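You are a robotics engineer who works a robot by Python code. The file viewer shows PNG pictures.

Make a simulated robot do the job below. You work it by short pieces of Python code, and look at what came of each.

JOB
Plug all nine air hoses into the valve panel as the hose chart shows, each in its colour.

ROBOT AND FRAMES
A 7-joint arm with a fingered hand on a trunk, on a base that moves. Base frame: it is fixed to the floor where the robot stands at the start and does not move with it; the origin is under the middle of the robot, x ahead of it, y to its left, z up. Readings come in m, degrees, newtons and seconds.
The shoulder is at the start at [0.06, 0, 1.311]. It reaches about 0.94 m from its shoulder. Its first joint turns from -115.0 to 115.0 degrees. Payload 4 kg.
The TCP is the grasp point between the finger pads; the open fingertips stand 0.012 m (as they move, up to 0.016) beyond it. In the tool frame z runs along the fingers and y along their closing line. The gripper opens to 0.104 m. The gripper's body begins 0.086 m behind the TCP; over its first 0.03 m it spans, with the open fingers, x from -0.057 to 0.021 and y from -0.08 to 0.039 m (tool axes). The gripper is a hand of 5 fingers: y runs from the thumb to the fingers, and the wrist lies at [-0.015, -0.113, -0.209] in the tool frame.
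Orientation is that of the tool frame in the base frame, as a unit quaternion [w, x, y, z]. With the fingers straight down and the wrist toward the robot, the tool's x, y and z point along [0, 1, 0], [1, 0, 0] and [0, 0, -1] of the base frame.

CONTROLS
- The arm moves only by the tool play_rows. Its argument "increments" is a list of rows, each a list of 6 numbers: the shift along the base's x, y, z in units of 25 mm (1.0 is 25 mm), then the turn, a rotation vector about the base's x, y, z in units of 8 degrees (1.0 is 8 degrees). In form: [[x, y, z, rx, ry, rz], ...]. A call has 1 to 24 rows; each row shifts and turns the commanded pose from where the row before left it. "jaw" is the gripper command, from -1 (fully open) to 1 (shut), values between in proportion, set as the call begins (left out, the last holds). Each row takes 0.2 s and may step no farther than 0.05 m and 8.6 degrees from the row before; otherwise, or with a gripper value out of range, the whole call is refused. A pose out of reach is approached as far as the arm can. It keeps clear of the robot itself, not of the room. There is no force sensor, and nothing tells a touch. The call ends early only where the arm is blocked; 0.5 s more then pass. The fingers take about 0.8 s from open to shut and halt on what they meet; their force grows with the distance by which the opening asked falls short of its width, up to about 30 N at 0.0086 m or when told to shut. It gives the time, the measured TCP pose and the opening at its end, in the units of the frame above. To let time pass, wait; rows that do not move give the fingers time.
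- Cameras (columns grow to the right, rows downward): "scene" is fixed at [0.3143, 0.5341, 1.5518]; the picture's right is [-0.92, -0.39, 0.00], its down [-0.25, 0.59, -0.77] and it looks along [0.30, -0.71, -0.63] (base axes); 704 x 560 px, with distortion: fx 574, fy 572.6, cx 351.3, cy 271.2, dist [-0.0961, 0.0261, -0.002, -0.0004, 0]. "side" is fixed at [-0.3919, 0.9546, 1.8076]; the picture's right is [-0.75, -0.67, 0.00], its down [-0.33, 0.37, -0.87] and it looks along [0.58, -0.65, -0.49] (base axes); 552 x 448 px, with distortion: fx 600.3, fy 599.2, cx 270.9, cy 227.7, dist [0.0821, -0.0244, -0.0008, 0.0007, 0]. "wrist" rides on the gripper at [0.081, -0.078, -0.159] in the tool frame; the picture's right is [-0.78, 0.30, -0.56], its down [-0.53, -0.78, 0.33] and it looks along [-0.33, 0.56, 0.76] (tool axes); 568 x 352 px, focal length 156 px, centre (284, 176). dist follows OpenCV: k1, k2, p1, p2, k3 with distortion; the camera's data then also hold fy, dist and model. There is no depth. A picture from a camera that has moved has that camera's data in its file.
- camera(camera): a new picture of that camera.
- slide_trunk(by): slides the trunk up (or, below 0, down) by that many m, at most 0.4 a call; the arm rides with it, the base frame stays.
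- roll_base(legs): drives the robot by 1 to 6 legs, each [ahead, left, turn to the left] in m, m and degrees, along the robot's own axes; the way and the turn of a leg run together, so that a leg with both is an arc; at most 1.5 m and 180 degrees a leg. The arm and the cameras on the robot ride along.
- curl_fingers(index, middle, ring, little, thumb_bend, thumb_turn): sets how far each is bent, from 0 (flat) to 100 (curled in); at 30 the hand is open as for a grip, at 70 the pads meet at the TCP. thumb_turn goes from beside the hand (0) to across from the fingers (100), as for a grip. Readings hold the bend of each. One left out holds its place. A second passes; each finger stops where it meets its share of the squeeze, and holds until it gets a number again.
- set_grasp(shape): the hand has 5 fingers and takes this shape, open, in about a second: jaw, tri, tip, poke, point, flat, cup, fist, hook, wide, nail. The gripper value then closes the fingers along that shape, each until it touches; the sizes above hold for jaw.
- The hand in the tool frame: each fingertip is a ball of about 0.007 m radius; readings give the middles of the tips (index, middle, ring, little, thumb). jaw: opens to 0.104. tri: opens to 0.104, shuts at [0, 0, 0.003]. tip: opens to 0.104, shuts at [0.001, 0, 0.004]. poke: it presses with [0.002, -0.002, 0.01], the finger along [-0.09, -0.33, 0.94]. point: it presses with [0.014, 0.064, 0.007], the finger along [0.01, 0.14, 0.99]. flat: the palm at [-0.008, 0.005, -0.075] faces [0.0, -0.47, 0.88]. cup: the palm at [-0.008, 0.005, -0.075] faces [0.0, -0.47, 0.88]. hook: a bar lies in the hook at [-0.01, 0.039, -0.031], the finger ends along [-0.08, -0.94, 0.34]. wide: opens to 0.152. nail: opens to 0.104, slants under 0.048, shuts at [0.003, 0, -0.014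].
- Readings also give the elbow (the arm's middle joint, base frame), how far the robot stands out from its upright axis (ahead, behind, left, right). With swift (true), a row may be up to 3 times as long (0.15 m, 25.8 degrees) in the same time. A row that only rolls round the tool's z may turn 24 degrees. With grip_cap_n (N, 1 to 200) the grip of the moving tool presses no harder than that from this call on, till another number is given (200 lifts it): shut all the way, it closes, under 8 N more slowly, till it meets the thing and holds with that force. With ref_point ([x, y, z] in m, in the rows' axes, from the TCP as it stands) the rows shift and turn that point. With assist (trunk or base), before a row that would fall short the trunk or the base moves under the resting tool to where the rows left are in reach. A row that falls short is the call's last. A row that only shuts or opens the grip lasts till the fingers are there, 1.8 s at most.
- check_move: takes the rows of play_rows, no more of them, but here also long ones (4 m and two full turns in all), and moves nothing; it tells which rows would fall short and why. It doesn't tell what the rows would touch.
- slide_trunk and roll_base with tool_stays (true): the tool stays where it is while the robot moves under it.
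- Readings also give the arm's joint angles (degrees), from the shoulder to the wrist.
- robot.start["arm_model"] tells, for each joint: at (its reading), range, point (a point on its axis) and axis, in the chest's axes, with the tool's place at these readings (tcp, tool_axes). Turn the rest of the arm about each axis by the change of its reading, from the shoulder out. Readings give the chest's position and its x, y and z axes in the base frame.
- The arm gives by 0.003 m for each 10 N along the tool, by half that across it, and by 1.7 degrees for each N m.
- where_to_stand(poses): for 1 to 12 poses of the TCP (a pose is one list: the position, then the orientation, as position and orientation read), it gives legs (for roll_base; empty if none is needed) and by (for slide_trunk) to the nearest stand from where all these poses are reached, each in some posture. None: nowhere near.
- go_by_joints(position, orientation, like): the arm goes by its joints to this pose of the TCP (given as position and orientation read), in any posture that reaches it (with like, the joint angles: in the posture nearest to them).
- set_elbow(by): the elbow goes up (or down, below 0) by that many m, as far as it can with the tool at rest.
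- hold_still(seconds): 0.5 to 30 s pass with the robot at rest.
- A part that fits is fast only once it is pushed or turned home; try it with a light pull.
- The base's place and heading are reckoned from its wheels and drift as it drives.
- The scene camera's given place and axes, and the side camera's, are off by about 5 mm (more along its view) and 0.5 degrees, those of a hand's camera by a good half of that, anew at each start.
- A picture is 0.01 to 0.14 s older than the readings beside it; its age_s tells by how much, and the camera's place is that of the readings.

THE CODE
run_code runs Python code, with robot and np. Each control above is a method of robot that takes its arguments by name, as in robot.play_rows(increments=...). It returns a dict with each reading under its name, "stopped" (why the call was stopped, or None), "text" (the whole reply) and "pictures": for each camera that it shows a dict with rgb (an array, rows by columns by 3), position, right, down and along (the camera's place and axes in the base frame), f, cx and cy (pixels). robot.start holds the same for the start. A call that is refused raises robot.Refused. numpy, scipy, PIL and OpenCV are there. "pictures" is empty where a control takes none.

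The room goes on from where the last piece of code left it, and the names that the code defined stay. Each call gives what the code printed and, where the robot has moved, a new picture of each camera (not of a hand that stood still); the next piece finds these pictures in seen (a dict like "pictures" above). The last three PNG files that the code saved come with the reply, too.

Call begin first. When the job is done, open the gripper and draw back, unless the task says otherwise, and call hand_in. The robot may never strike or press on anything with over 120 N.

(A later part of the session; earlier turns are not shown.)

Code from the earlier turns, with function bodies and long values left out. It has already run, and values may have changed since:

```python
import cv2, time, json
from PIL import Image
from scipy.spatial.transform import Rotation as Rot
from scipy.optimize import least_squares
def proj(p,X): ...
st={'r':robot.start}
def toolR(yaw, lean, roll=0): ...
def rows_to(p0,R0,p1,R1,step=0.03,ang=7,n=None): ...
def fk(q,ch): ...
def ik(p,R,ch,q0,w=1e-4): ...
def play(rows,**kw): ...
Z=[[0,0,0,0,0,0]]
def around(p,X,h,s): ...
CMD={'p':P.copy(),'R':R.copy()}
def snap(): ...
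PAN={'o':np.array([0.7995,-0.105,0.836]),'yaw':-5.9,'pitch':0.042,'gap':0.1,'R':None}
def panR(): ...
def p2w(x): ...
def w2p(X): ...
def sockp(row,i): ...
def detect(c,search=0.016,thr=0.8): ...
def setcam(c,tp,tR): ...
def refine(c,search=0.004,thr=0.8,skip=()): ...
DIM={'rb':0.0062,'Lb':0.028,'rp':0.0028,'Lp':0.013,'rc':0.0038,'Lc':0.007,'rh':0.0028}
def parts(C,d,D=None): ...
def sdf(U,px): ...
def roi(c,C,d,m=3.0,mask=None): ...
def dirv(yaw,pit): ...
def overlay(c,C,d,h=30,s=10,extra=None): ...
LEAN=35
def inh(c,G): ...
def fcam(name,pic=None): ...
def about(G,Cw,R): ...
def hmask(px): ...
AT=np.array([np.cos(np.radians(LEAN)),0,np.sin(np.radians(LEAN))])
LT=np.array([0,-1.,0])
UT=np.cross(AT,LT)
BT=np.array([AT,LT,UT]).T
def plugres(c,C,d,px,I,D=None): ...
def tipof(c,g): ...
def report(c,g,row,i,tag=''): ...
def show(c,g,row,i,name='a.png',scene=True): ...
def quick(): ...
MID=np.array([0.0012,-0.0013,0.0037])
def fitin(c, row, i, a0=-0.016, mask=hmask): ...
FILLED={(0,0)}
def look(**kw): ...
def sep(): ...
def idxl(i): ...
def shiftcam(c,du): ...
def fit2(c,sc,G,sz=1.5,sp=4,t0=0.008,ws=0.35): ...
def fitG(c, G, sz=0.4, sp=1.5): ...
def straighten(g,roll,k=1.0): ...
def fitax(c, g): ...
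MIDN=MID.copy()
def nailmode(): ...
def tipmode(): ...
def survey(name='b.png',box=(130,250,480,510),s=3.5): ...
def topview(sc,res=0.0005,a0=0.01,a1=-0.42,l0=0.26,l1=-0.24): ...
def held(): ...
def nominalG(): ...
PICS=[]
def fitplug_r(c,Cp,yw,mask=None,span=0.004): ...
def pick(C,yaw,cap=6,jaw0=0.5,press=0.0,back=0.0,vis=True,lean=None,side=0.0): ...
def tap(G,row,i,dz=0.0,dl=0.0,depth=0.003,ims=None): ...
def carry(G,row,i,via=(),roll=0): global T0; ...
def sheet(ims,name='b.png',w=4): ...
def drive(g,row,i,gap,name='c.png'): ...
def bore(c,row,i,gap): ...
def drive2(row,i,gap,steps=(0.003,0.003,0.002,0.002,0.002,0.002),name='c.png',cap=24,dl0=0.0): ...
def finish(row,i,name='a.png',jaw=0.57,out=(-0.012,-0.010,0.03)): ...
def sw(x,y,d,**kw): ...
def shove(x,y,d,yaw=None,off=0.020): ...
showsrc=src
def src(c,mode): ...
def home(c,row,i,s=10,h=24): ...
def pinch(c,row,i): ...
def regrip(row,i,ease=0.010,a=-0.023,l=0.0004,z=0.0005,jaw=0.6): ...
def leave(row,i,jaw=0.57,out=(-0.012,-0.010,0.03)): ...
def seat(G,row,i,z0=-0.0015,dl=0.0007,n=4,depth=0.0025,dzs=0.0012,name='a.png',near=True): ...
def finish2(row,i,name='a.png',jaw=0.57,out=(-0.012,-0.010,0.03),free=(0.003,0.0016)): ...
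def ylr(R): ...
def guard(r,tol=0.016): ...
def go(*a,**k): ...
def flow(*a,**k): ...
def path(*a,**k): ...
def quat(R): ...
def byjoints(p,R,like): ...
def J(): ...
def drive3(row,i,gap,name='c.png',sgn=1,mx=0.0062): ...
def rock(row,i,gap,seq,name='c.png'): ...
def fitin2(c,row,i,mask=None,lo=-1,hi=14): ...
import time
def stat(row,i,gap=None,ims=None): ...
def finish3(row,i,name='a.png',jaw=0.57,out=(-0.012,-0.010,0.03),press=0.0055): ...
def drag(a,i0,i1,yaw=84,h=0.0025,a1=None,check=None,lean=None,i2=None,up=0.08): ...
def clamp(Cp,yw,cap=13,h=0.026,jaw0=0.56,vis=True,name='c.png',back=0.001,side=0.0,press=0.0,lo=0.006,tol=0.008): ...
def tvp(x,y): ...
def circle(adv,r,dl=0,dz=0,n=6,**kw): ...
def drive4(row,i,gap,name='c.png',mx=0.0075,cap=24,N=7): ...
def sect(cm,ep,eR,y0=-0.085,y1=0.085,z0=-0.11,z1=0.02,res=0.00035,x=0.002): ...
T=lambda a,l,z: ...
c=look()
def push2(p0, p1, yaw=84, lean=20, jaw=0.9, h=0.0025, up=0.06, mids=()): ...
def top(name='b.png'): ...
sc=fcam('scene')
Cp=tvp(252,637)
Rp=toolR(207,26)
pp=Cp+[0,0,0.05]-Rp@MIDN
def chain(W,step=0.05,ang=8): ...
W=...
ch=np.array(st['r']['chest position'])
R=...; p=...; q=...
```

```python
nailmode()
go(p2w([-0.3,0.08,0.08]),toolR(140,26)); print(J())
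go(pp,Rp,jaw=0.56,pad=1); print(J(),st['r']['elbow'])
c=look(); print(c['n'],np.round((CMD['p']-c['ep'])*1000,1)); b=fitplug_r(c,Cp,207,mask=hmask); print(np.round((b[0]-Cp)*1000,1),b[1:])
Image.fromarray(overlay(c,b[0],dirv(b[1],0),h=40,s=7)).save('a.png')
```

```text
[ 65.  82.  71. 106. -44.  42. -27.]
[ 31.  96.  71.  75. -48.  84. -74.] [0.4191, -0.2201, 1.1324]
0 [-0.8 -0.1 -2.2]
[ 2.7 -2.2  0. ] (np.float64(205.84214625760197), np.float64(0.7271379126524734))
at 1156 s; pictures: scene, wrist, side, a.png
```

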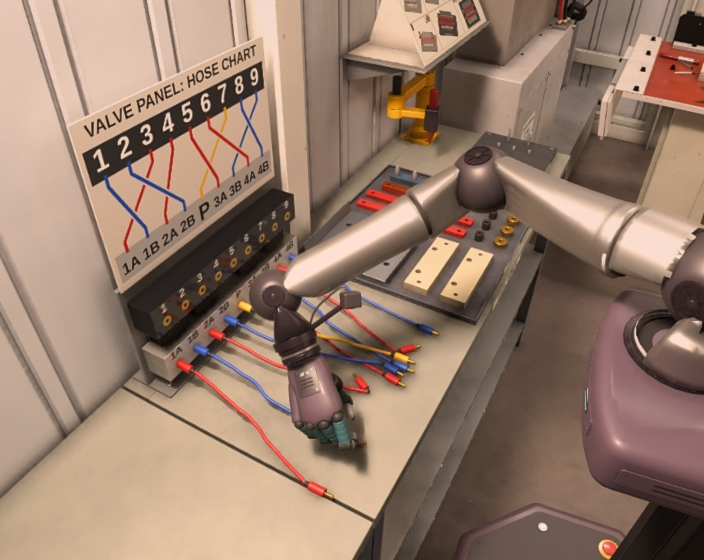

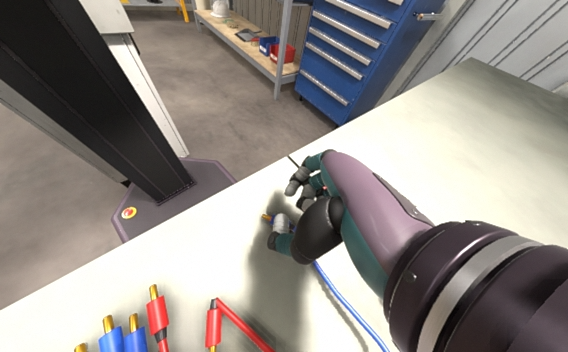

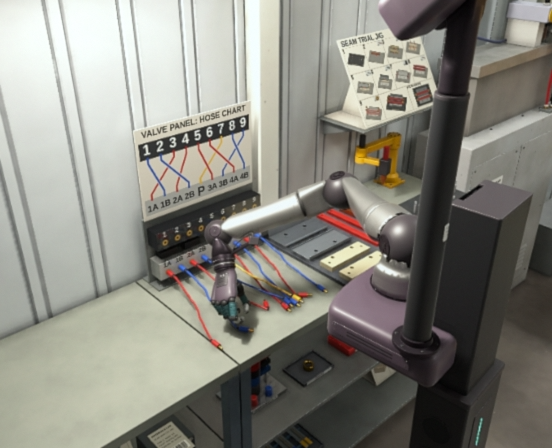

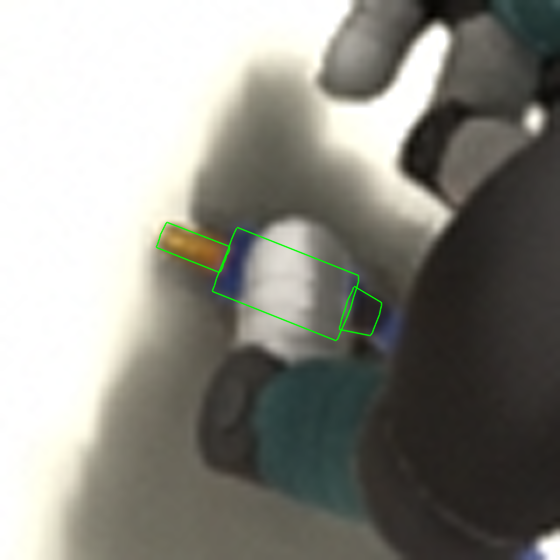

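```python
def upway(G,i,li,roll=24,a_mid=-0.21):
    # waypoints from the present pose (just gripped) to before upper socket i; li: lower socket index of the hose
    Jt=G['C']-G['d']*0.019; at=lambda q,R:p2w(q)-R@Jt
    y0=ylr(CMD['R'])[0]%360; y0=y0-360 if y0>290 else y0
    j0=w2p(CMD['p']+CMD['R']@Jt); lt=idxl(i); lm=0.5*lt+0.5*idxl(li)
    W=[(CMD['p']+[0,0,0.008],CMD['R'],0.008),(CMD['p']+[0,0,0.022]+panR()@[0.002,0,0],CMD['R'],0.015)]
    R=CMD['R']; W.append((at([j0[0]+0.02,0.75*j0[1]+0.25*lm,0.02],R),R,0.02))
    y1=y0-min(40,max(y0-90,0)); R=toolR(y1,28); W.append((at([min(a_mid-0.025,j0[0]+0.05),0.35*j0[1]+0.65*lm,0.075],R),R,0.02))
    for y,ln,ro,a,z in ((125,36,0,a_mid-0.01,0.095),(84,42,5,a_mid,0.105),(40,36,18,a_mid+0.02,0.11),(PAN['yaw'],LEAN,roll,a_mid+0.06,0.115)):
        if y<y1-10: R=toolR(y,ln,ro); W.append((at([a,lm if y>0 else 0.5*(lm+lt),z],R),R,0.02))
    R=toolR(PAN['yaw'],LEAN,roll)
    for a,z,s in ((-0.06,0.006,0.02),(-0.042,0.0,0.012),(-0.036,0,0.005)): W.append((about(G,p2w(sockp(1,i)+[a,0,z]),R),R,s))
    return W
def simW(W):
    ch=np.array(st['r']['chest position']); q=J().astype(float); p,R=CMD['p'],CMD['R']
    for pq,Rq,_ in W:
        for f in np.linspace(0.25,1,4):
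            q,e=ik(p+(pq-p)*f,Rot.from_rotvec(Rot.from_matrix(Rq@R.T).as_rotvec()*f).as_matrix()@R,ch,q,w=1e-3)
        p,R=pq,Rq; print(np.round(w2p(p),3),ylr(R),np.round(q),round(e,4))
G=clamp(b[0],b[1],vis=False,back=0.005)
W=upway(G,0,1)
T0=st['r']['t']
ims=[]
flow(W[:4],pad=0); sc=fcam('scene'); ims.append(sc['rgb'][150:520,80:480]); print(J())
flow(W[4:7],pad=0); sc=fcam('scene'); ims.append(sc['rgb'][150:520,80:480]); print(J())
flow(W[7:]); held(); print(J())
c=look(); g,x=fitG(c,G); report(c,g,1,0); print(np.round(x,1),sep(),st['r']['t']-T0)
Image.fromarray(np.hstack(ims)).save('b.png')
show(c,g,1,0);
```

```text
refit [-0.6  2.1  0. ] 3.2 0.89
 low refit [-0.  -0.5  0. ] -1.3 1.5
 pick err [-1.5 -0.9  1.2]
 at bench: mid-plug mm [4.8 1.7 2.1] cmd-est [ 0.5 -2.  -3.1]
 closed [ 0.0048  0.0101 -0.0137] [ 0.0026 -0.0131 -0.0161] plug-MID (f,l,u) [ 4.9 -1.  -1.7]
 gripped sep 0.0232 fit [ 0.5 -0.5  0.   4.1  0. ]
[ 41.  90.  75.  80. -39.  68. -47.]
[ -7.  40.   6. 112.  46. -12.  28.]
[-45.  79. -66.  66.  54.  51. 101.]
 tip(a,l,z)mm [-11.    2.2   1.7] yaw,pitch [-3.6 -1.6] cmd-est [ 1.6 -2.1 -1.6] gw 0.007 n 0
[ 0.2  1.9  0.  -6.9  0. ] 0.0211 11.900000000000091
at 1173 s; pictures: scene, wrist, side, c.png, b.png, a.png
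```

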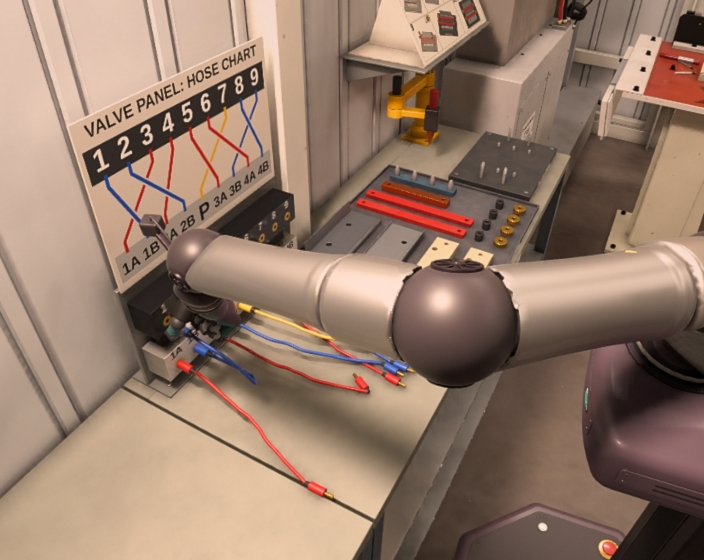

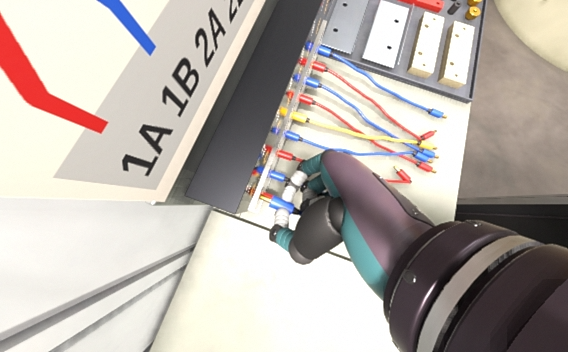

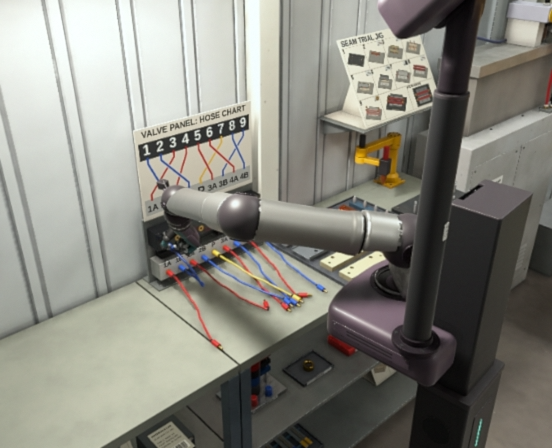

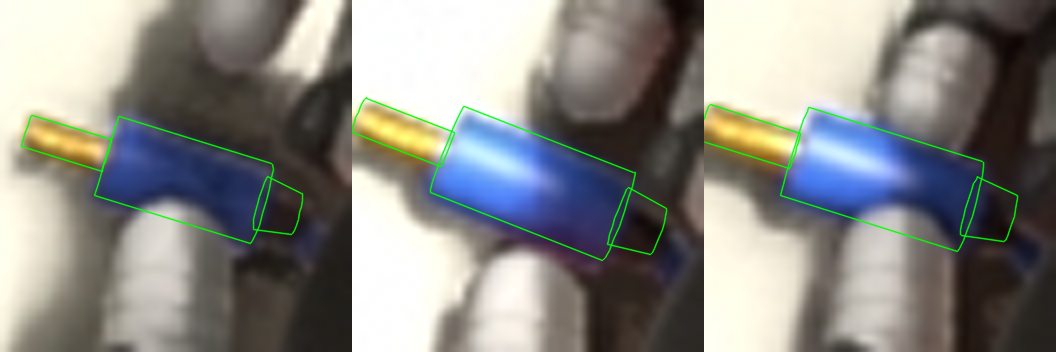

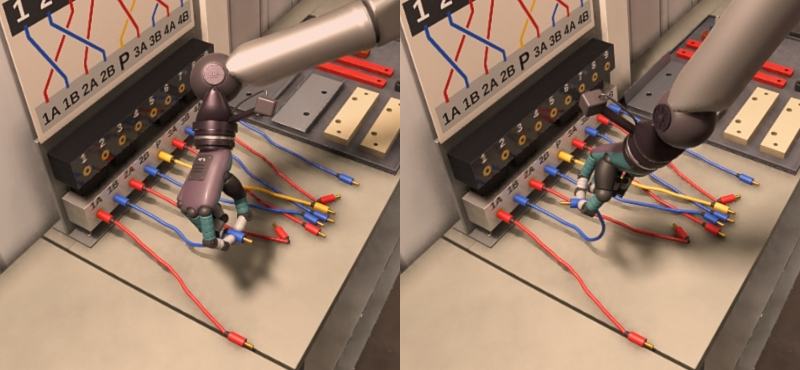

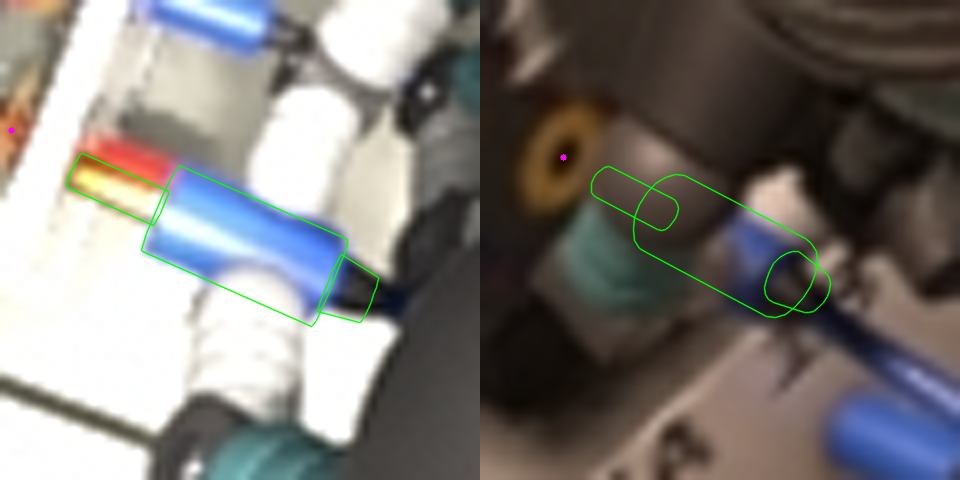

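```python
print(c['tips'][[0,4]])
Cw=inh(c,g)[0]; off=CMD['p']-c['ep']
R=toolR(PAN['yaw'],LEAN,52)
go(about(g,Cw+panR()@[-0.004,0,0],R)+off,R,pad=1); print(J())
c=look(); sc=fcam('scene'); scb=shiftcam(sc,(0.1,-0.25))
g1,x=fitG(c,g); print(np.round(x,1)); report(c,g1,1,0,'1view')
g2,x=fit2(c,sc,g1,sp=10); print(np.round(x,1)); report(c,g2,1,0,'2view')
S=[p2w(sockp(1,0))]
Image.fromarray(np.hstack([overlay(c,*inh(c,g2),h=28,s=8,extra=S),overlay(scb,*inh(c,g2),h=22,s=10,extra=S)[:440].repeat(1,0)[:440] if 0 else cv2.resize(overlay(scb,*inh(c,g2),h=22,s=10,extra=S),(448,448)),cv2.resize(around(scb,inh(c,g2)[0],22,10),(448,448))])).save('a.png')
```

```text
[[ 0.0054  0.0086 -0.014 ]
 [ 0.0037 -0.0125 -0.0155]]
[-33.  68. -48.  75.  76.  46.  77.]
[ 0.4 -0.1  0.   0.4  0. ]
1view tip(a,l,z)mm [-13.9   4.4   0.7] yaw,pitch [-2.4 -2.9] cmd-est [ 1.  -3.7 -1.2] gw 0.007 n 1
[ 0.3 -1.  -2.1  0.4  0.6]
2view tip(a,l,z)mm [-13.6   5.3  -1.1] yaw,pitch [-2.7 -2.2] cmd-est [ 1.  -3.7 -1.2] gw 0.007 n 1
at 1175 s; pictures: scene, wrist, side, a.png
```

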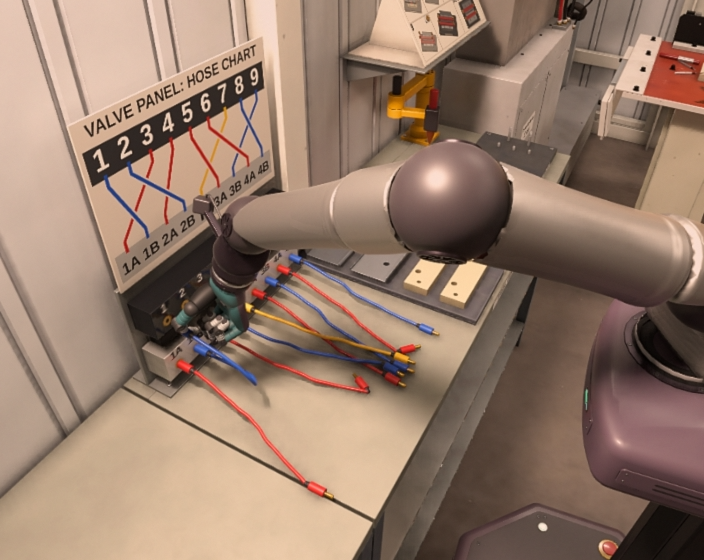

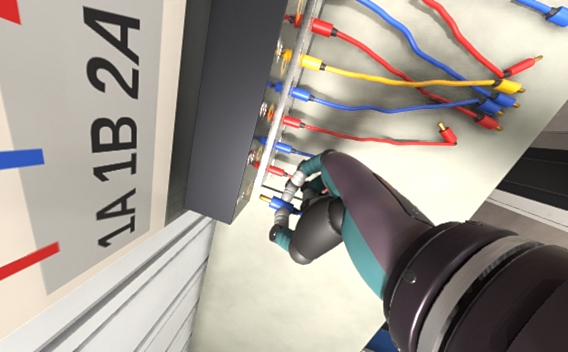

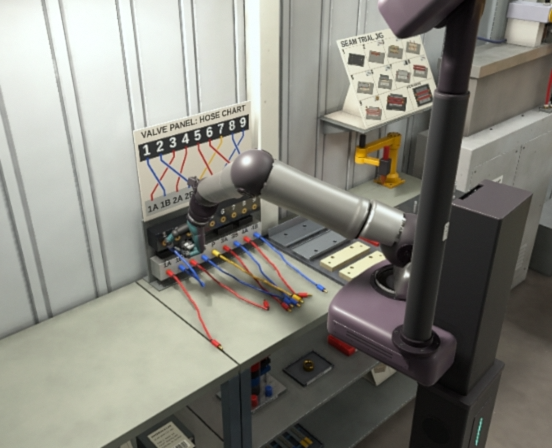

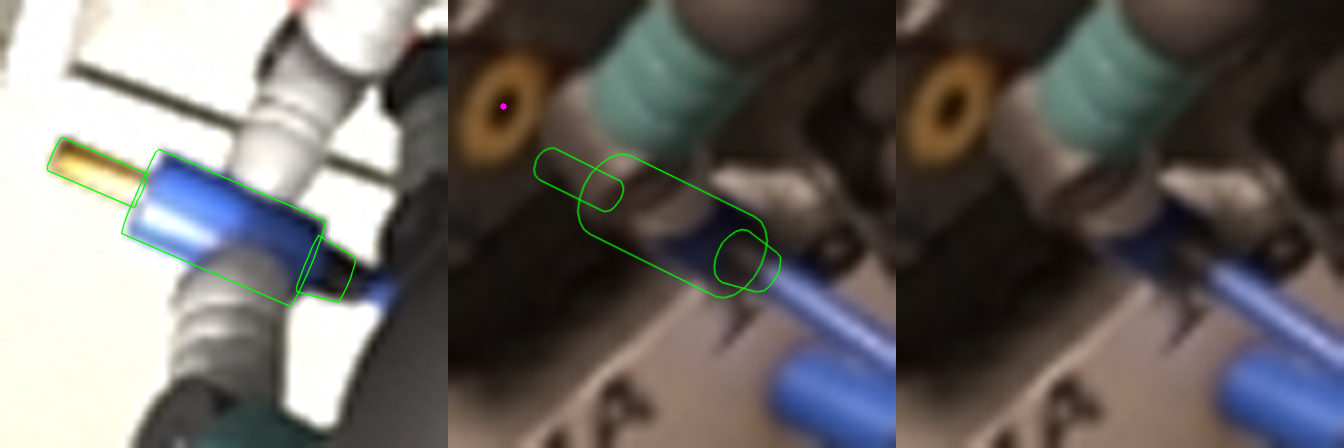

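```python
R=toolR(38,LEAN,30)
flow([(about(g1,p2w(sockp(1,0)+[-0.07,0,0.003]),CMD['R']),CMD['R'],0.015),(about(g1,p2w(sockp(1,0)+[-0.085,0.005,0.005]),R),R,0.015)]); print(J())
c=look(); sc=fcam('scene'); scb=shiftcam(sc,(0.1,-0.25))
g1,x=fitG(c,g1); print(np.round(x,1))
g2,x=fit2(c,sc,g1,sp=10); print(np.round(x,1), 'in hand: yaw,pitch',np.round(np.degrees([np.arctan2(g2['d']@LT,g2['d']@AT),np.arcsin(g2['d']@UT)]),1),np.round((g2['C']-MID)@BT*1000,1),st['r']['t']-T0)
def tri(c,scb,g): return np.hstack([overlay(c,*inh(c,g),h=28,s=8),overlay(scb,*inh(c,g),h=16,s=14),around(scb,inh(c,g)[0],16,14)])
Image.fromarray(tri(c,scb,g2)).save('a.png')
```

```text
[-35.  62. -46.  81.  70.  40.  30.]
[-0.7  0.2  0.  -1.2  0. ]
[ 0.6 -0.1 -0.2  3.4  8.2] in hand: yaw,pitch [-1.4  8.1] [ 6.   0.5 -1.9] 16.299999999999955
at 1178 s; pictures: scene, wrist, side, a.png
```

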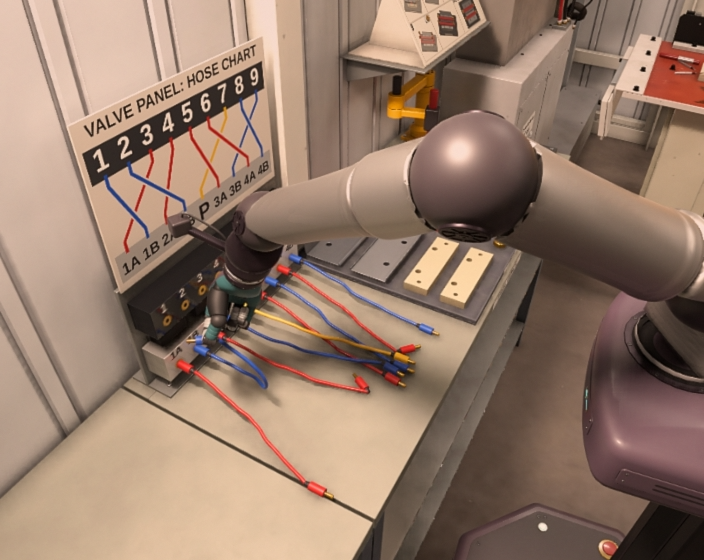

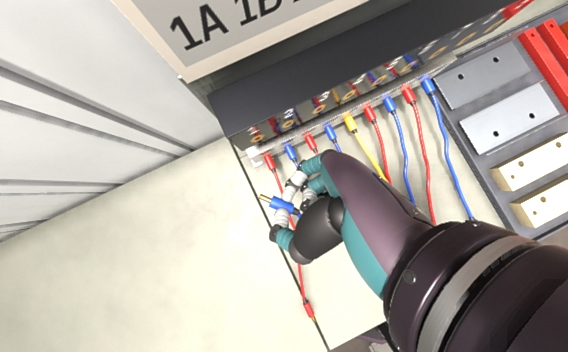

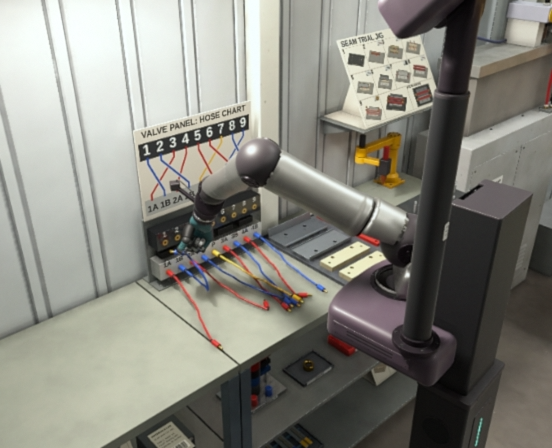

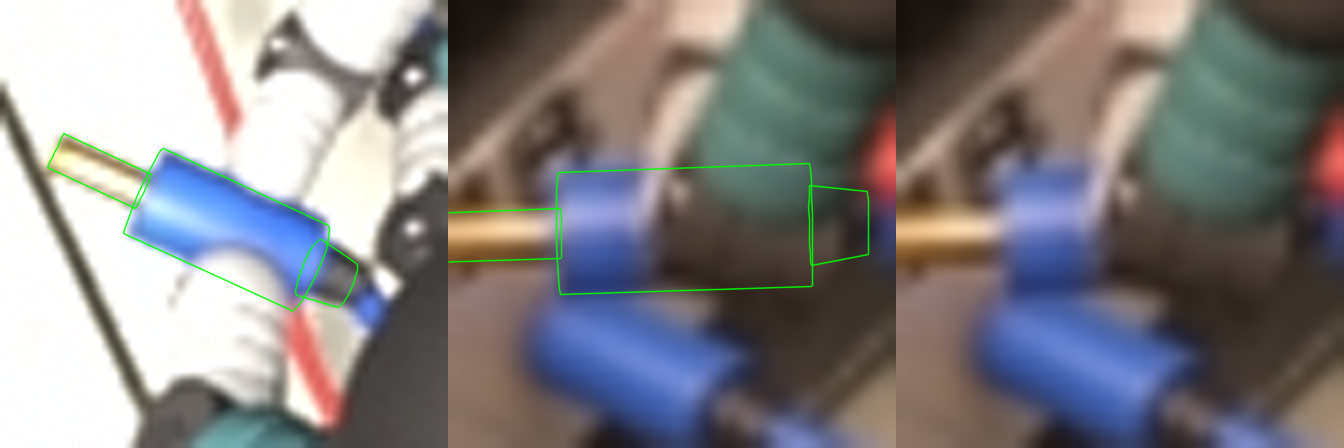

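```python
R=straighten(g2,24,0.7); print(ylr(R))
o=np.array([0.0016,-0.0021,-0.0016])
flow([(about(g2,p2w(sockp(1,0)+[-0.055,0,0.002]+o),R),R,0.015),(about(g2,p2w(sockp(1,0)+[-0.034,0,0]+o),R),R,0.008)]); print(J())
g,gap=seat(g2,1,0,z0=-0.002,dl=0.0005); print('cam',np.round(w2p(PICS[-1]['position'])*1000))
```

```text
[-5. 21. 24.]
[-42.  79. -66.  62.  55.  57.  96.]
before tip(a,l,z)mm [-4.5  0.   0.4] yaw,pitch [-1.5  1.9] cmd-est [-0.8 -2.9 -1.2] gw 0.0069 n 0
   in-hand [ 0.6 -0.2  0.  -0.3  0. ]
near   tip(a,l,z)mm [-2.4  1.1 -2.3] yaw,pitch [-1.4  2. ] cmd-est [-2.2 -3.5 -0.6] gw 0.0069 n 0
   gap 12.7 tip [ 0.8 -0.7 -2.3] slip [-0.3 -0.1 -0.7] lead [-0.8 -2.5 -0.5] sep 0.0214 t 20.4
   gap 13.1 tip [ 0.4 -2.  -1.7] slip [-0.3 -0.  -1.3] lead [-0.3 -0.9 -0. ] sep 0.0214 t 21.4
   gap 12.4 tip [1.1 0.4 0.5] slip [-0.4 -0.1 -0.5] lead [-0.9 -2.  -0.9] sep 0.0214 t 22.1
   gap 12.5 tip [1.  1.7 1.9] slip [-0.4 -0.1 -1.1] lead [-0.5 -3.8 -1.2] sep 0.0225 t 22.8
   gap 13.4 tip [0.1 0.8 3. ] slip [-0.3 -0.  -1.7] lead [ 0.7 -4.1 -1.2] sep 0.0225 t 23.3
cam [ -8. 171. 281.]
at 1185 s; pictures: scene, wrist, side, a.png
```

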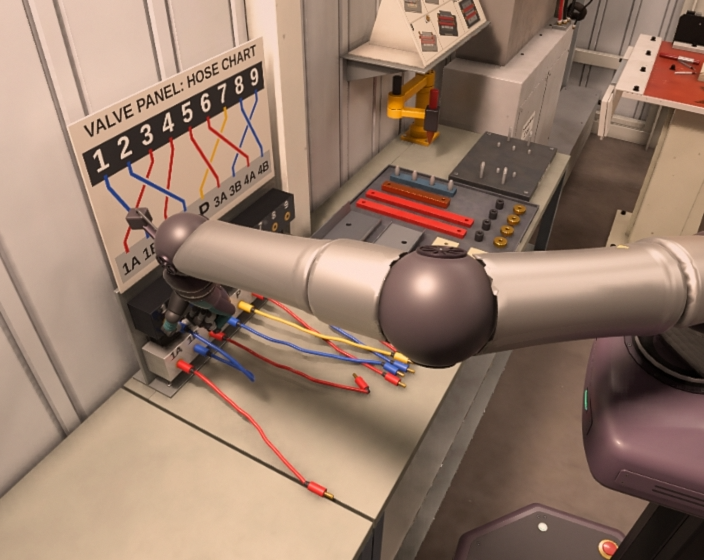

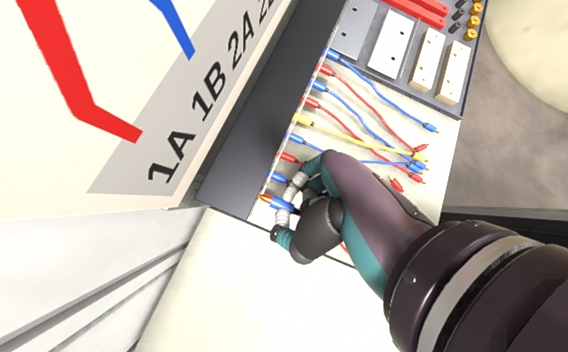

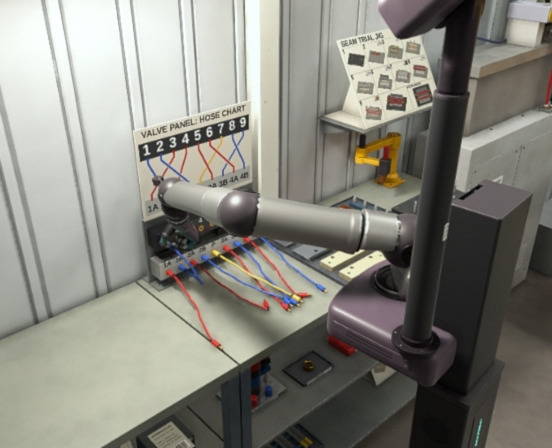

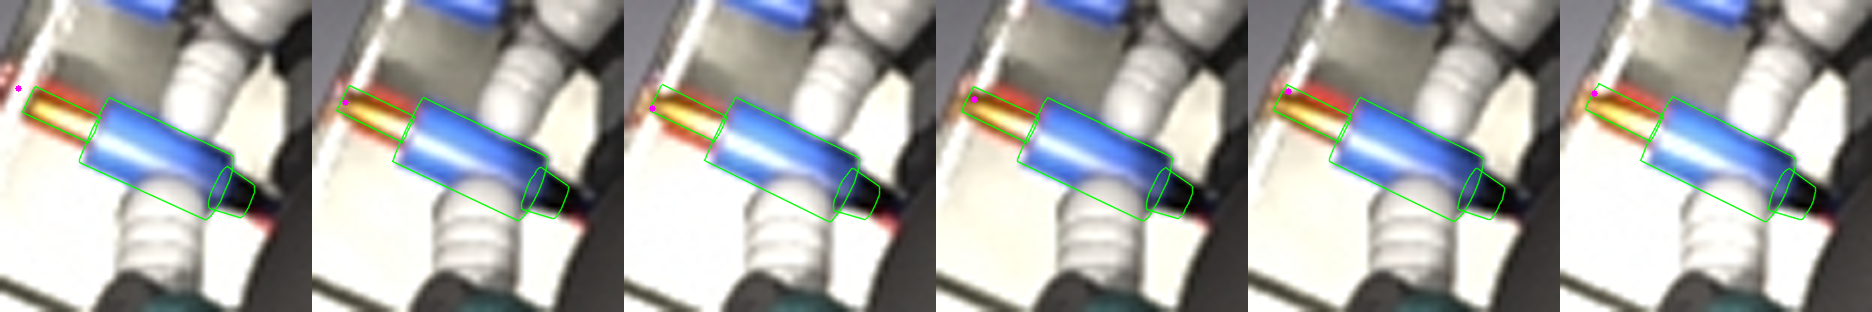

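```python
go(CMD['p']+panR()@[-0.006,0,-0.003],step=0.004,pad=1)
for n in ['roi','hmask','alphas','parts','clipD','setcam','detect','sdf','frontmask','inh','tipof','sockp']:
    try: showsrc(n)
    except Exception as e: print(n,type(globals()[n]))
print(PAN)
```

```text
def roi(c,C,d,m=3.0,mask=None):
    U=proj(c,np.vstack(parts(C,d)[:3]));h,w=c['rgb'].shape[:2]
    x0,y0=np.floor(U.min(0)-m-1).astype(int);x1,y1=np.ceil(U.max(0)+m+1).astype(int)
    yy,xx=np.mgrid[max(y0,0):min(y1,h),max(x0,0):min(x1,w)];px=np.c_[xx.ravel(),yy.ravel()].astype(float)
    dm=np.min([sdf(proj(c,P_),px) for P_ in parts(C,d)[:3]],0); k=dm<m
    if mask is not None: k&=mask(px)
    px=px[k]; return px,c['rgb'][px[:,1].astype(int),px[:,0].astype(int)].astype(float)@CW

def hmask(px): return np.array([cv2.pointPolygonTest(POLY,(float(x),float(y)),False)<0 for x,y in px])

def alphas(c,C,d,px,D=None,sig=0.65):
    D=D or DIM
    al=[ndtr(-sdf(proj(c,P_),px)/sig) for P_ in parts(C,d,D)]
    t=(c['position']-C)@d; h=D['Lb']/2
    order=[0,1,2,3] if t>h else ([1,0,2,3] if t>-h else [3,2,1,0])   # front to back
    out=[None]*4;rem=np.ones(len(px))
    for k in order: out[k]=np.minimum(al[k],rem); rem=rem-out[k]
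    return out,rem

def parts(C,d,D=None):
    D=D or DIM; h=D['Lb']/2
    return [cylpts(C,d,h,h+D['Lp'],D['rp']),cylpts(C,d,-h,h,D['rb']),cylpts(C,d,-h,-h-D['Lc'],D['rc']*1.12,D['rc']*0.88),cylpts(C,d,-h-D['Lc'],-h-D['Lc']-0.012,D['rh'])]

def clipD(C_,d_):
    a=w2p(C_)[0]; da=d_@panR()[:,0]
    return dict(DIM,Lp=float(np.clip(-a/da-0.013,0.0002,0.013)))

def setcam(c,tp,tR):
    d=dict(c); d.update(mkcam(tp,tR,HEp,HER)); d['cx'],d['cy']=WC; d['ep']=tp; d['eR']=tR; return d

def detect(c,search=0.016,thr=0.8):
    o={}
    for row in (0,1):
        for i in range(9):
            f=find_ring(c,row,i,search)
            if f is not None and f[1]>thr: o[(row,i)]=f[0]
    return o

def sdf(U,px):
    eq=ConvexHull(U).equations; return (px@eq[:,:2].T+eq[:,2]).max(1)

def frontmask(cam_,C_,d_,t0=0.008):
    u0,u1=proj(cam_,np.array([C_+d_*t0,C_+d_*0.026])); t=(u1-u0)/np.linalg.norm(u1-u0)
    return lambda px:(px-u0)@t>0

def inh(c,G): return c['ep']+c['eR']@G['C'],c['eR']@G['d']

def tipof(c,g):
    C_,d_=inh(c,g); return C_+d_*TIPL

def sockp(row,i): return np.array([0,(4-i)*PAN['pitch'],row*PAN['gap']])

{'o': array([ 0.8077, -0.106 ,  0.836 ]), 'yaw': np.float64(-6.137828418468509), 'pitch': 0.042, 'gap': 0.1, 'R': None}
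at 1186 s; pictures: scene, wrist, side
```

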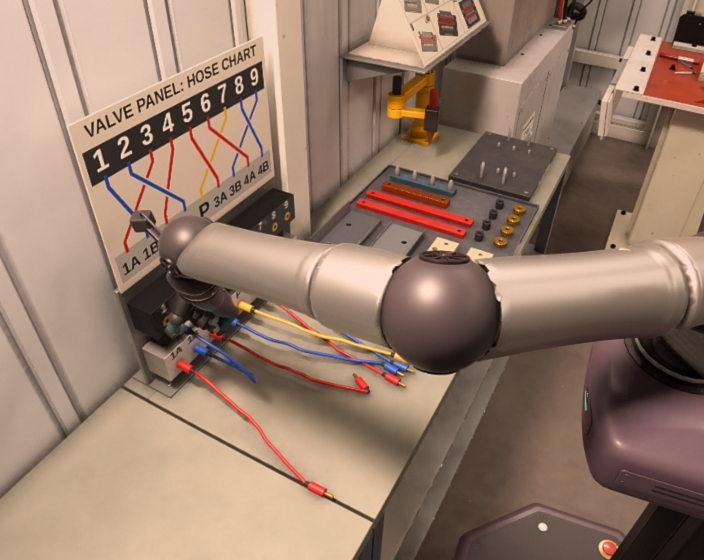

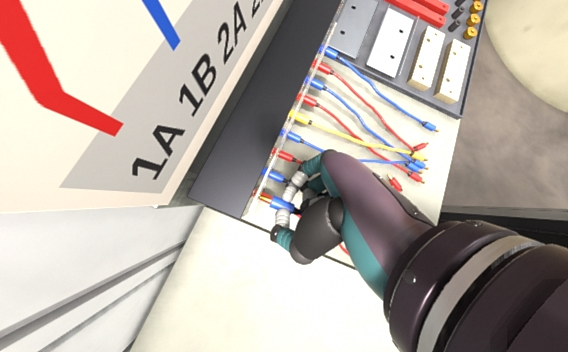

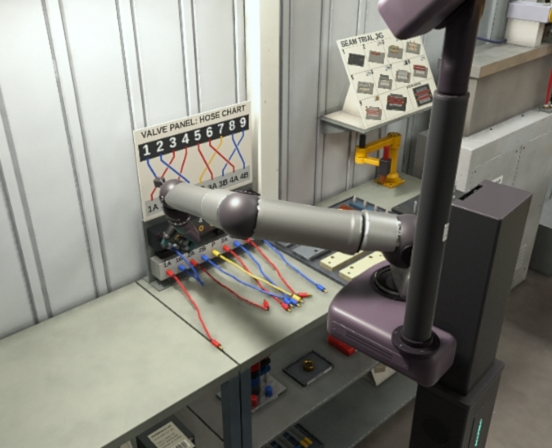

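```python
BLK=np.array([p2w([a,l,z]) for a in (0.0,0.045) for l in (0.21,-0.21) for z in (0.075,0.135)])
def blockpoly(c):
    P=BLK; ok=(P-c['position'])@c['along']>0.01
    # sample the edges, keep what is before the camera
    S=np.array([p2w([a,l,z]) for a in (0.0,0.045) for l in np.linspace(-0.21,0.21,15) for z in (0.075,0.135)])
    S=S[(S-c['position'])@c['along']>0.02]; return proj(c,S)
def plugobs(c,g=None,ks=range(9)):
    out={}; bp=blockpoly(c); d=dirv(PAN['yaw'],0); D=dict(DIM,Lp=0.0002)
    held_=None if g is None else proj(c,np.vstack(parts(*inh(c,g))[:3]))
    for k in ks:
        C=p2w(sockp(0,k)+[-0.0128,0,0])
        if (C-c['position'])@c['along']<0.05: continue
        u=proj(c,C)[0]
        if not(12<u[0]<556 and 12<u[1]<340): continue
        u0,u1=proj(c,np.array([p2w(sockp(0,k)+[-0.004,0,0.0]),C])); t=(u1-u0)/np.linalg.norm(u1-u0)
        px,I=roi(c,C,d,m=2.5); n0=((px-u0)@t>0).sum()
        ok=((px-u0)@t>0)&hmask(px)&(sdf(bp,px)>1.5)
        if held_ is not None: ok&=sdf(held_,px)>2
        if ok.sum()<0.72*n0 or ok.sum()<25: continue
        px=px[ok];I=I[ok]; mk=lambda x:C+panR()@[x[0]/1000,x[1]/1000,0]
        s=least_squares(lambda x:np.r_[plugres(c,mk(x),d,px,I,D)*0.25,x[0]/3,x[1]/5],np.zeros(2),loss='soft_l1',f_scale=0.5,max_nfev=12)
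        out[k]=(proj(c,mk(s.x))[0],s.x,ok.sum()/n0)
    return out
for c_ in PICS[-6:]:
    t0=time.time(); o=plugobs(c_,g); print({k:tuple(np.round(v[1],1).tolist()) for k,v in o.items()},round(time.time()-t0,2))
```

```text
{} 0.01
{1: (-0.0, -1.5), 2: (-1.2, -1.8), 3: (-0.8, -0.6), 4: (-1.2, -1.3), 5: (-0.1, -0.0), 6: (0.2, -1.0), 7: (-0.3, -0.6), 8: (-0.7, -1.0)} 0.97
{1: (0.2, -1.6), 2: (-0.7, -1.8), 3: (0.2, -0.5), 4: (-1.1, -1.3), 5: (0.6, 0.3), 6: (0.1, -0.7), 7: (-0.3, -0.3), 8: (0.2, -0.7)} 0.9
{1: (-0.3, -1.1), 2: (-0.8, -1.3), 3: (-0.4, -0.1), 4: (-0.9, -0.9), 5: (-0.2, 0.4), 6: (0.0, -0.4), 7: (-0.6, -0.2), 8: (-0.4, -0.6)} 0.8
{1: (0.1, -0.2), 2: (-1.1, -0.5), 3: (-0.5, 0.6), 4: (-1.0, -0.3), 5: (-0.3, 0.8), 6: (-0.0, -0.1), 7: (-0.7, 0.0), 8: (-0.3, -0.7)} 0.8
{1: (-0.2, -0.2), 2: (-1.2, -0.4), 3: (-0.4, 0.6), 4: (-1.6, -0.2), 5: (0.2, 1.1), 6: (0.1, -0.2), 7: (-0.2, -0.1), 8: (-1.3, -1.0)} 0.93
at 1186 s; pictures: none, as the robot has not moved
```

```python
GH={'g':None,'on':False}
def look(**kw):
    s=snap(); c=refine(s,skip=FILLED,**kw)
    if not GH['on']: return c
    o=plugobs(c,GH['g']); c['np']=len(o)
    if len(o)<2: return c
    tp,tR=src(s,'avg'); X=[p2w(sockp(0,k)+[-0.0132,0,0]) for k in o]; U=[v[0] for v in o.values()]; Wt=[0.45]*len(o)
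    for k,v in detect(c,0.003,0.8).items():
        if k not in FILLED: X.append(p2w(sockp(*k))); U.append(v); Wt.append(0.25)
    X=np.array(X);U=np.array(U);Wt=np.array(Wt)[:,None]
    f=lambda x:setcam(s,tp+x[:3],Rot.from_rotvec(x[3:]).as_matrix()@tR)
    r=least_squares(lambda x:np.r_[((proj(f(x),X)-U)/Wt).ravel(),x[:3]/0.0005,x[3:]/np.radians(0.08)],np.zeros(6),loss='soft_l1',f_scale=1.5,x_scale=0.001)
    d=f(r.x); d['n']=len(X); d['dx']=r.x; return d
GH.update(g=g,on=True)
c=look(); Cw=inh(c,g)[0]; off=CMD['p']-c['ep']
R=Rot.from_rotvec(-np.radians(12)*panR()[:,0]).as_matrix()@CMD['R']; print(ylr(R))
go(about(g,Cw+panR()@[-0.002,0,0],R)+off,R,pad=1)
g,gap=seat(g,1,0,z0=-0.0032,dl=0.0,depth=0.0035,n=3); print('cam',np.round(w2p(PICS[-1]['position'])*1000))
```

```text
[-5. 21. 12.]
before tip(a,l,z)mm [-7.   1.2  1.2] yaw,pitch [0.9 2.8] cmd-est [-0.3 -2.6 -1.6] gw 0.0067 n 9
   in-hand [-0.3  0.1  0.   2.   0. ]
near   tip(a,l,z)mm [-2.8  0.7 -2.9] yaw,pitch [0.7 2.7] cmd-est [-1.  -3.2 -1.5] gw 0.0067 n 9
   gap 13.2 tip [ 0.3  0.  -4.2] slip [-0.8  0.1 -1.4] lead [ 1.4 -3.7 -0.6] sep 0.0224 t 27.0
   gap 13.2 tip [ 0.3 -0.1 -3.4] slip [-0.8  0.2 -1.5] lead [ 1.6 -3.7 -0.2] sep 0.0216 t 27.5
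   gap 11.5 tip [ 2.   0.9 -2. ] slip [-0.3  0.2 -0.3] lead [ 0.6 -4.  -0.3] sep 0.0216 t 28.1
cam [ -6. 206. 272.]
at 1190 s; pictures: scene, wrist, side, a.png
```

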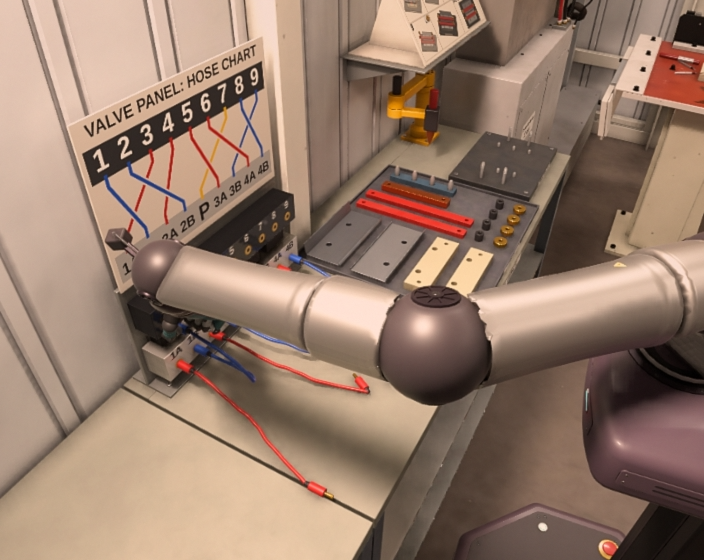

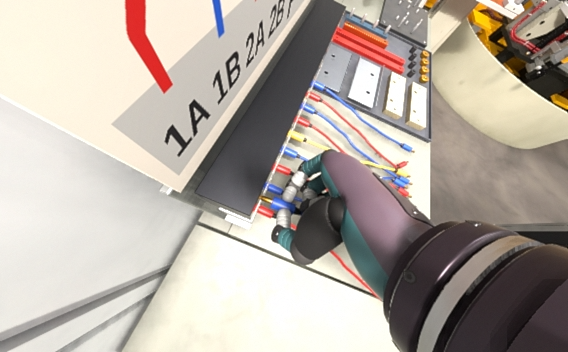

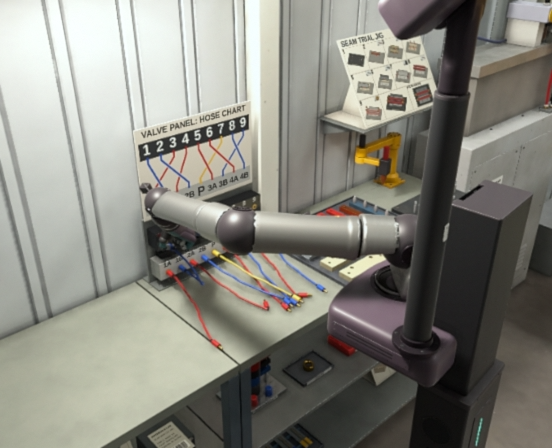

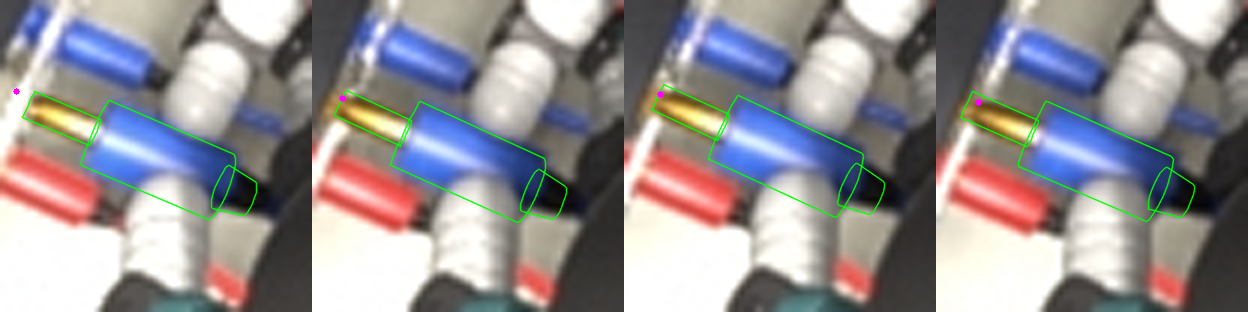

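```python
FREE=np.array([-0.0006,-0.003,-0.0015])
gap=rock(1,0,gap,[(2,0,0.7),(2,0,0.7)])
if gap<9.5: gap=drive4(1,0,min(gap,8.4),mx=0.007)
```

```text
gap,lat,yaw [13.3  1.3  1.4] mid lat 0.7 pinch [-29.6  -0.9   0.1] lead [ 2.4 -3.4 -0.5] sep 0.0231
  gap,lat,yaw [12.2  1.5  1.8] mid lat 0.7 pinch [-28.   -0.9   0.9] lead [ 2.8 -3.5 -0.6] sep 0.0214
at 1191 s; pictures: scene, wrist, side, c.png
```

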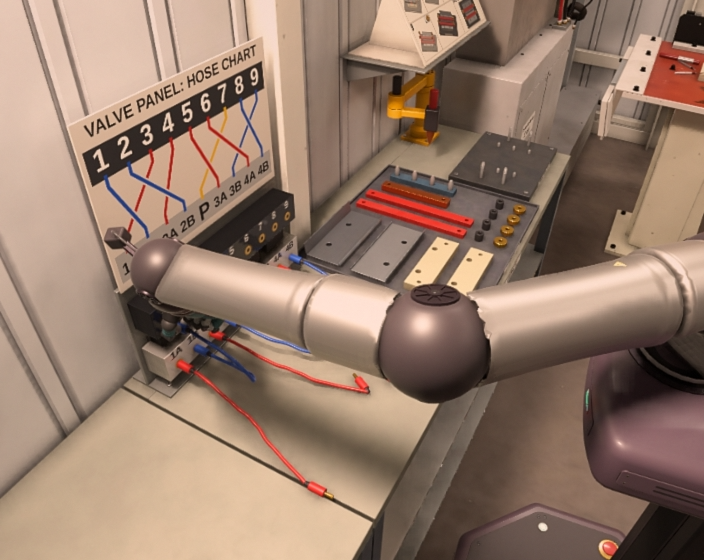

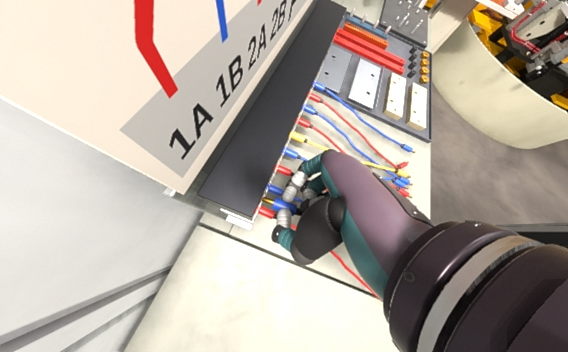

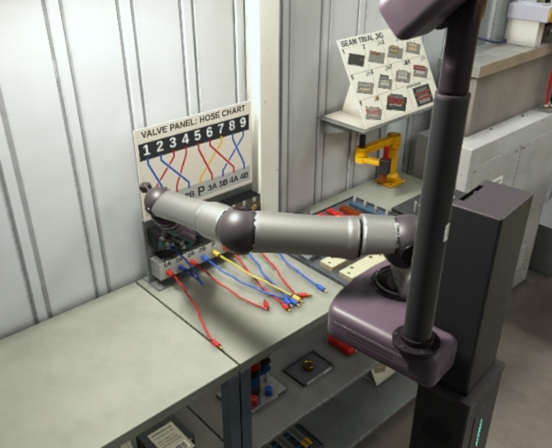

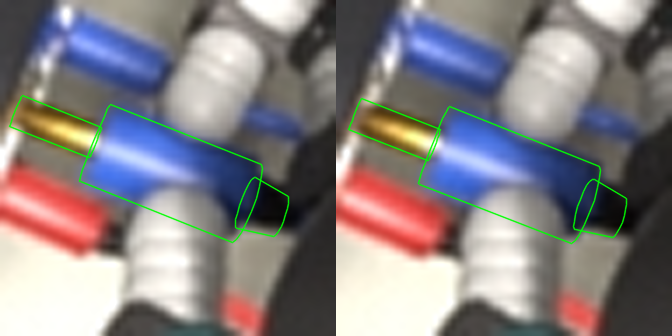

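```python
c=PICS[-1]; sc=fcam('scene'); scb=shiftcam(sc,(0.1,-0.25)); sd=fcam('side')
gap,x2,gg=fitax(c,g); print(gap,x2,c['tips'][[0,4]])
S=[p2w(sockp(1,0))]
Image.fromarray(np.hstack([overlay(c,*inh(c,gg),h=28,s=8,extra=S),overlay(scb,*inh(c,gg),h=22,s=10,extra=S)[:440][np.minimum(np.arange(448),439)],overlay(sd,*inh(c,gg),h=14,s=16,extra=S)])).save('a.png')
for c_ in PICS[-5:]:
    gap_,x2,gg_=fitax(c_,g); print(round(gap_,1),np.round(x2,1),np.round((w2p(tipof(c_,gg_))-sockp(1,0))*1000,1),np.round(c_['dx'][:3]@panR()*1000,1),c_['n'],np.round((w2p(c_['cp'])-sockp(1,0))*1000,1))
```

```text
10.929974488017345 [-1.5942  0.5553  1.132 ] [[ 0.0036  0.0085 -0.0141]
 [ 0.002  -0.0129 -0.0158]]
13.2 [-0.8  0.1 -1.4] [ 0.3  0.  -4.2] [-0.1  0.2 -0.1] 9 [-26.6  -2.6 -18. ]
13.2 [-0.8  0.2 -1.5] [ 0.3 -0.1 -3.4] [ 0.1  0.1 -0. ] 9 [-26.4  -2.6 -16.8]
11.5 [-0.3  0.2 -0.3] [ 2.   0.9 -2. ] [-0.2 -0.   0.1] 8 [-26.2  -2.6 -15.6]
13.2 [-2.2  0.3  1.3] [ 0.2  1.1 -0.7] [ 0.2  0.3 -0.2] 9 [-24.2  -2.6 -14.9]
10.9 [-1.6  0.6  1.1] [2.5 1.3 0.1] [ 0.2  0.1 -0.1] 9 [-22.2  -2.6 -14.2]
at 1191 s; pictures: a.png
```

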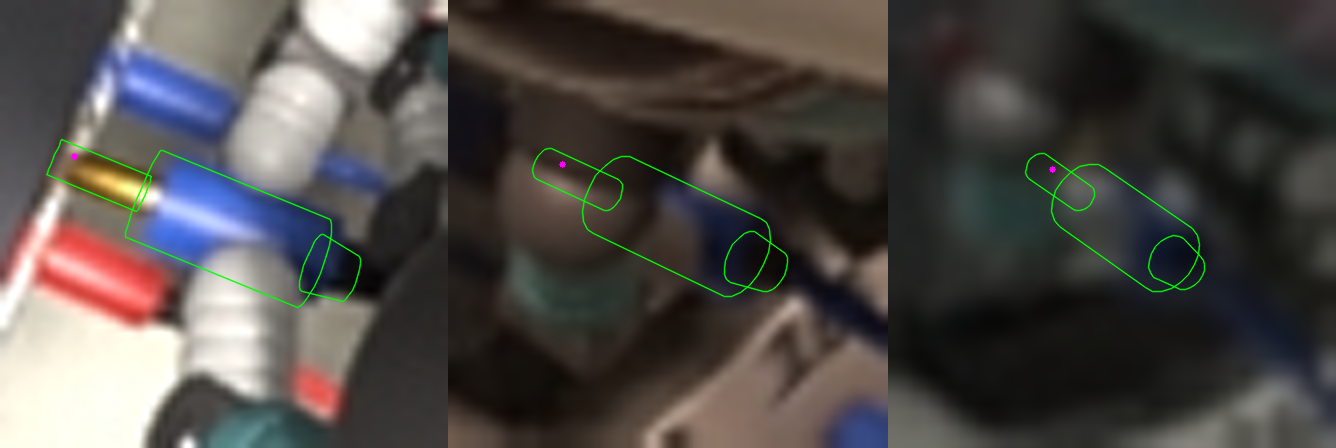

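```python
def inhand(g): return np.round(np.degrees([np.arctan2(g['d']@LT,g['d']@AT),np.arcsin(g['d']@UT)]),1),np.round((g['C']-MID)@BT*1000,1)
def measure(g,i,name='b.png',back=True,yaw=38,roll=30,q=(-0.085,0.005,0.005)):
    R=toolR(yaw,LEAN,roll); on=GH['on']; GH['on']=False
    if back: flow([(CMD['p']+panR()@[-0.008,0,0],CMD['R'],0.004),(about(g,p2w(sockp(1,i)+[-0.06,0,0.002]),CMD['R']),CMD['R'],0.015),(about(g,p2w(sockp(1,i)+q),R),R,0.015)])
    c=look(); sc=fcam('scene'); scb=shiftcam(sc,(0.1,-0.25)); GH['on']=on
    g1,x=fitG(c,g); g1,x=fitG(c,g1); g2,x=fit2(c,sc,g1,sp=10); print(' 2view',np.round(x,1),'in hand',*inhand(g2),'t',round(st['r']['t']-T0,1),'sep',round(sep(),4))
    Image.fromarray(tri(c,scb,g2)).save(name); GH['g']=g2; return g2
g=measure(gg,0)
```

```text
2view [ 0.5 -1.5 -3.4 -0.6 -1.2] in hand [-4.1  6.9] [ 4.4 -0.1 -5.3] t 32.9 sep 0.0213
at 1194 s; pictures: scene, wrist, side, b.png
```

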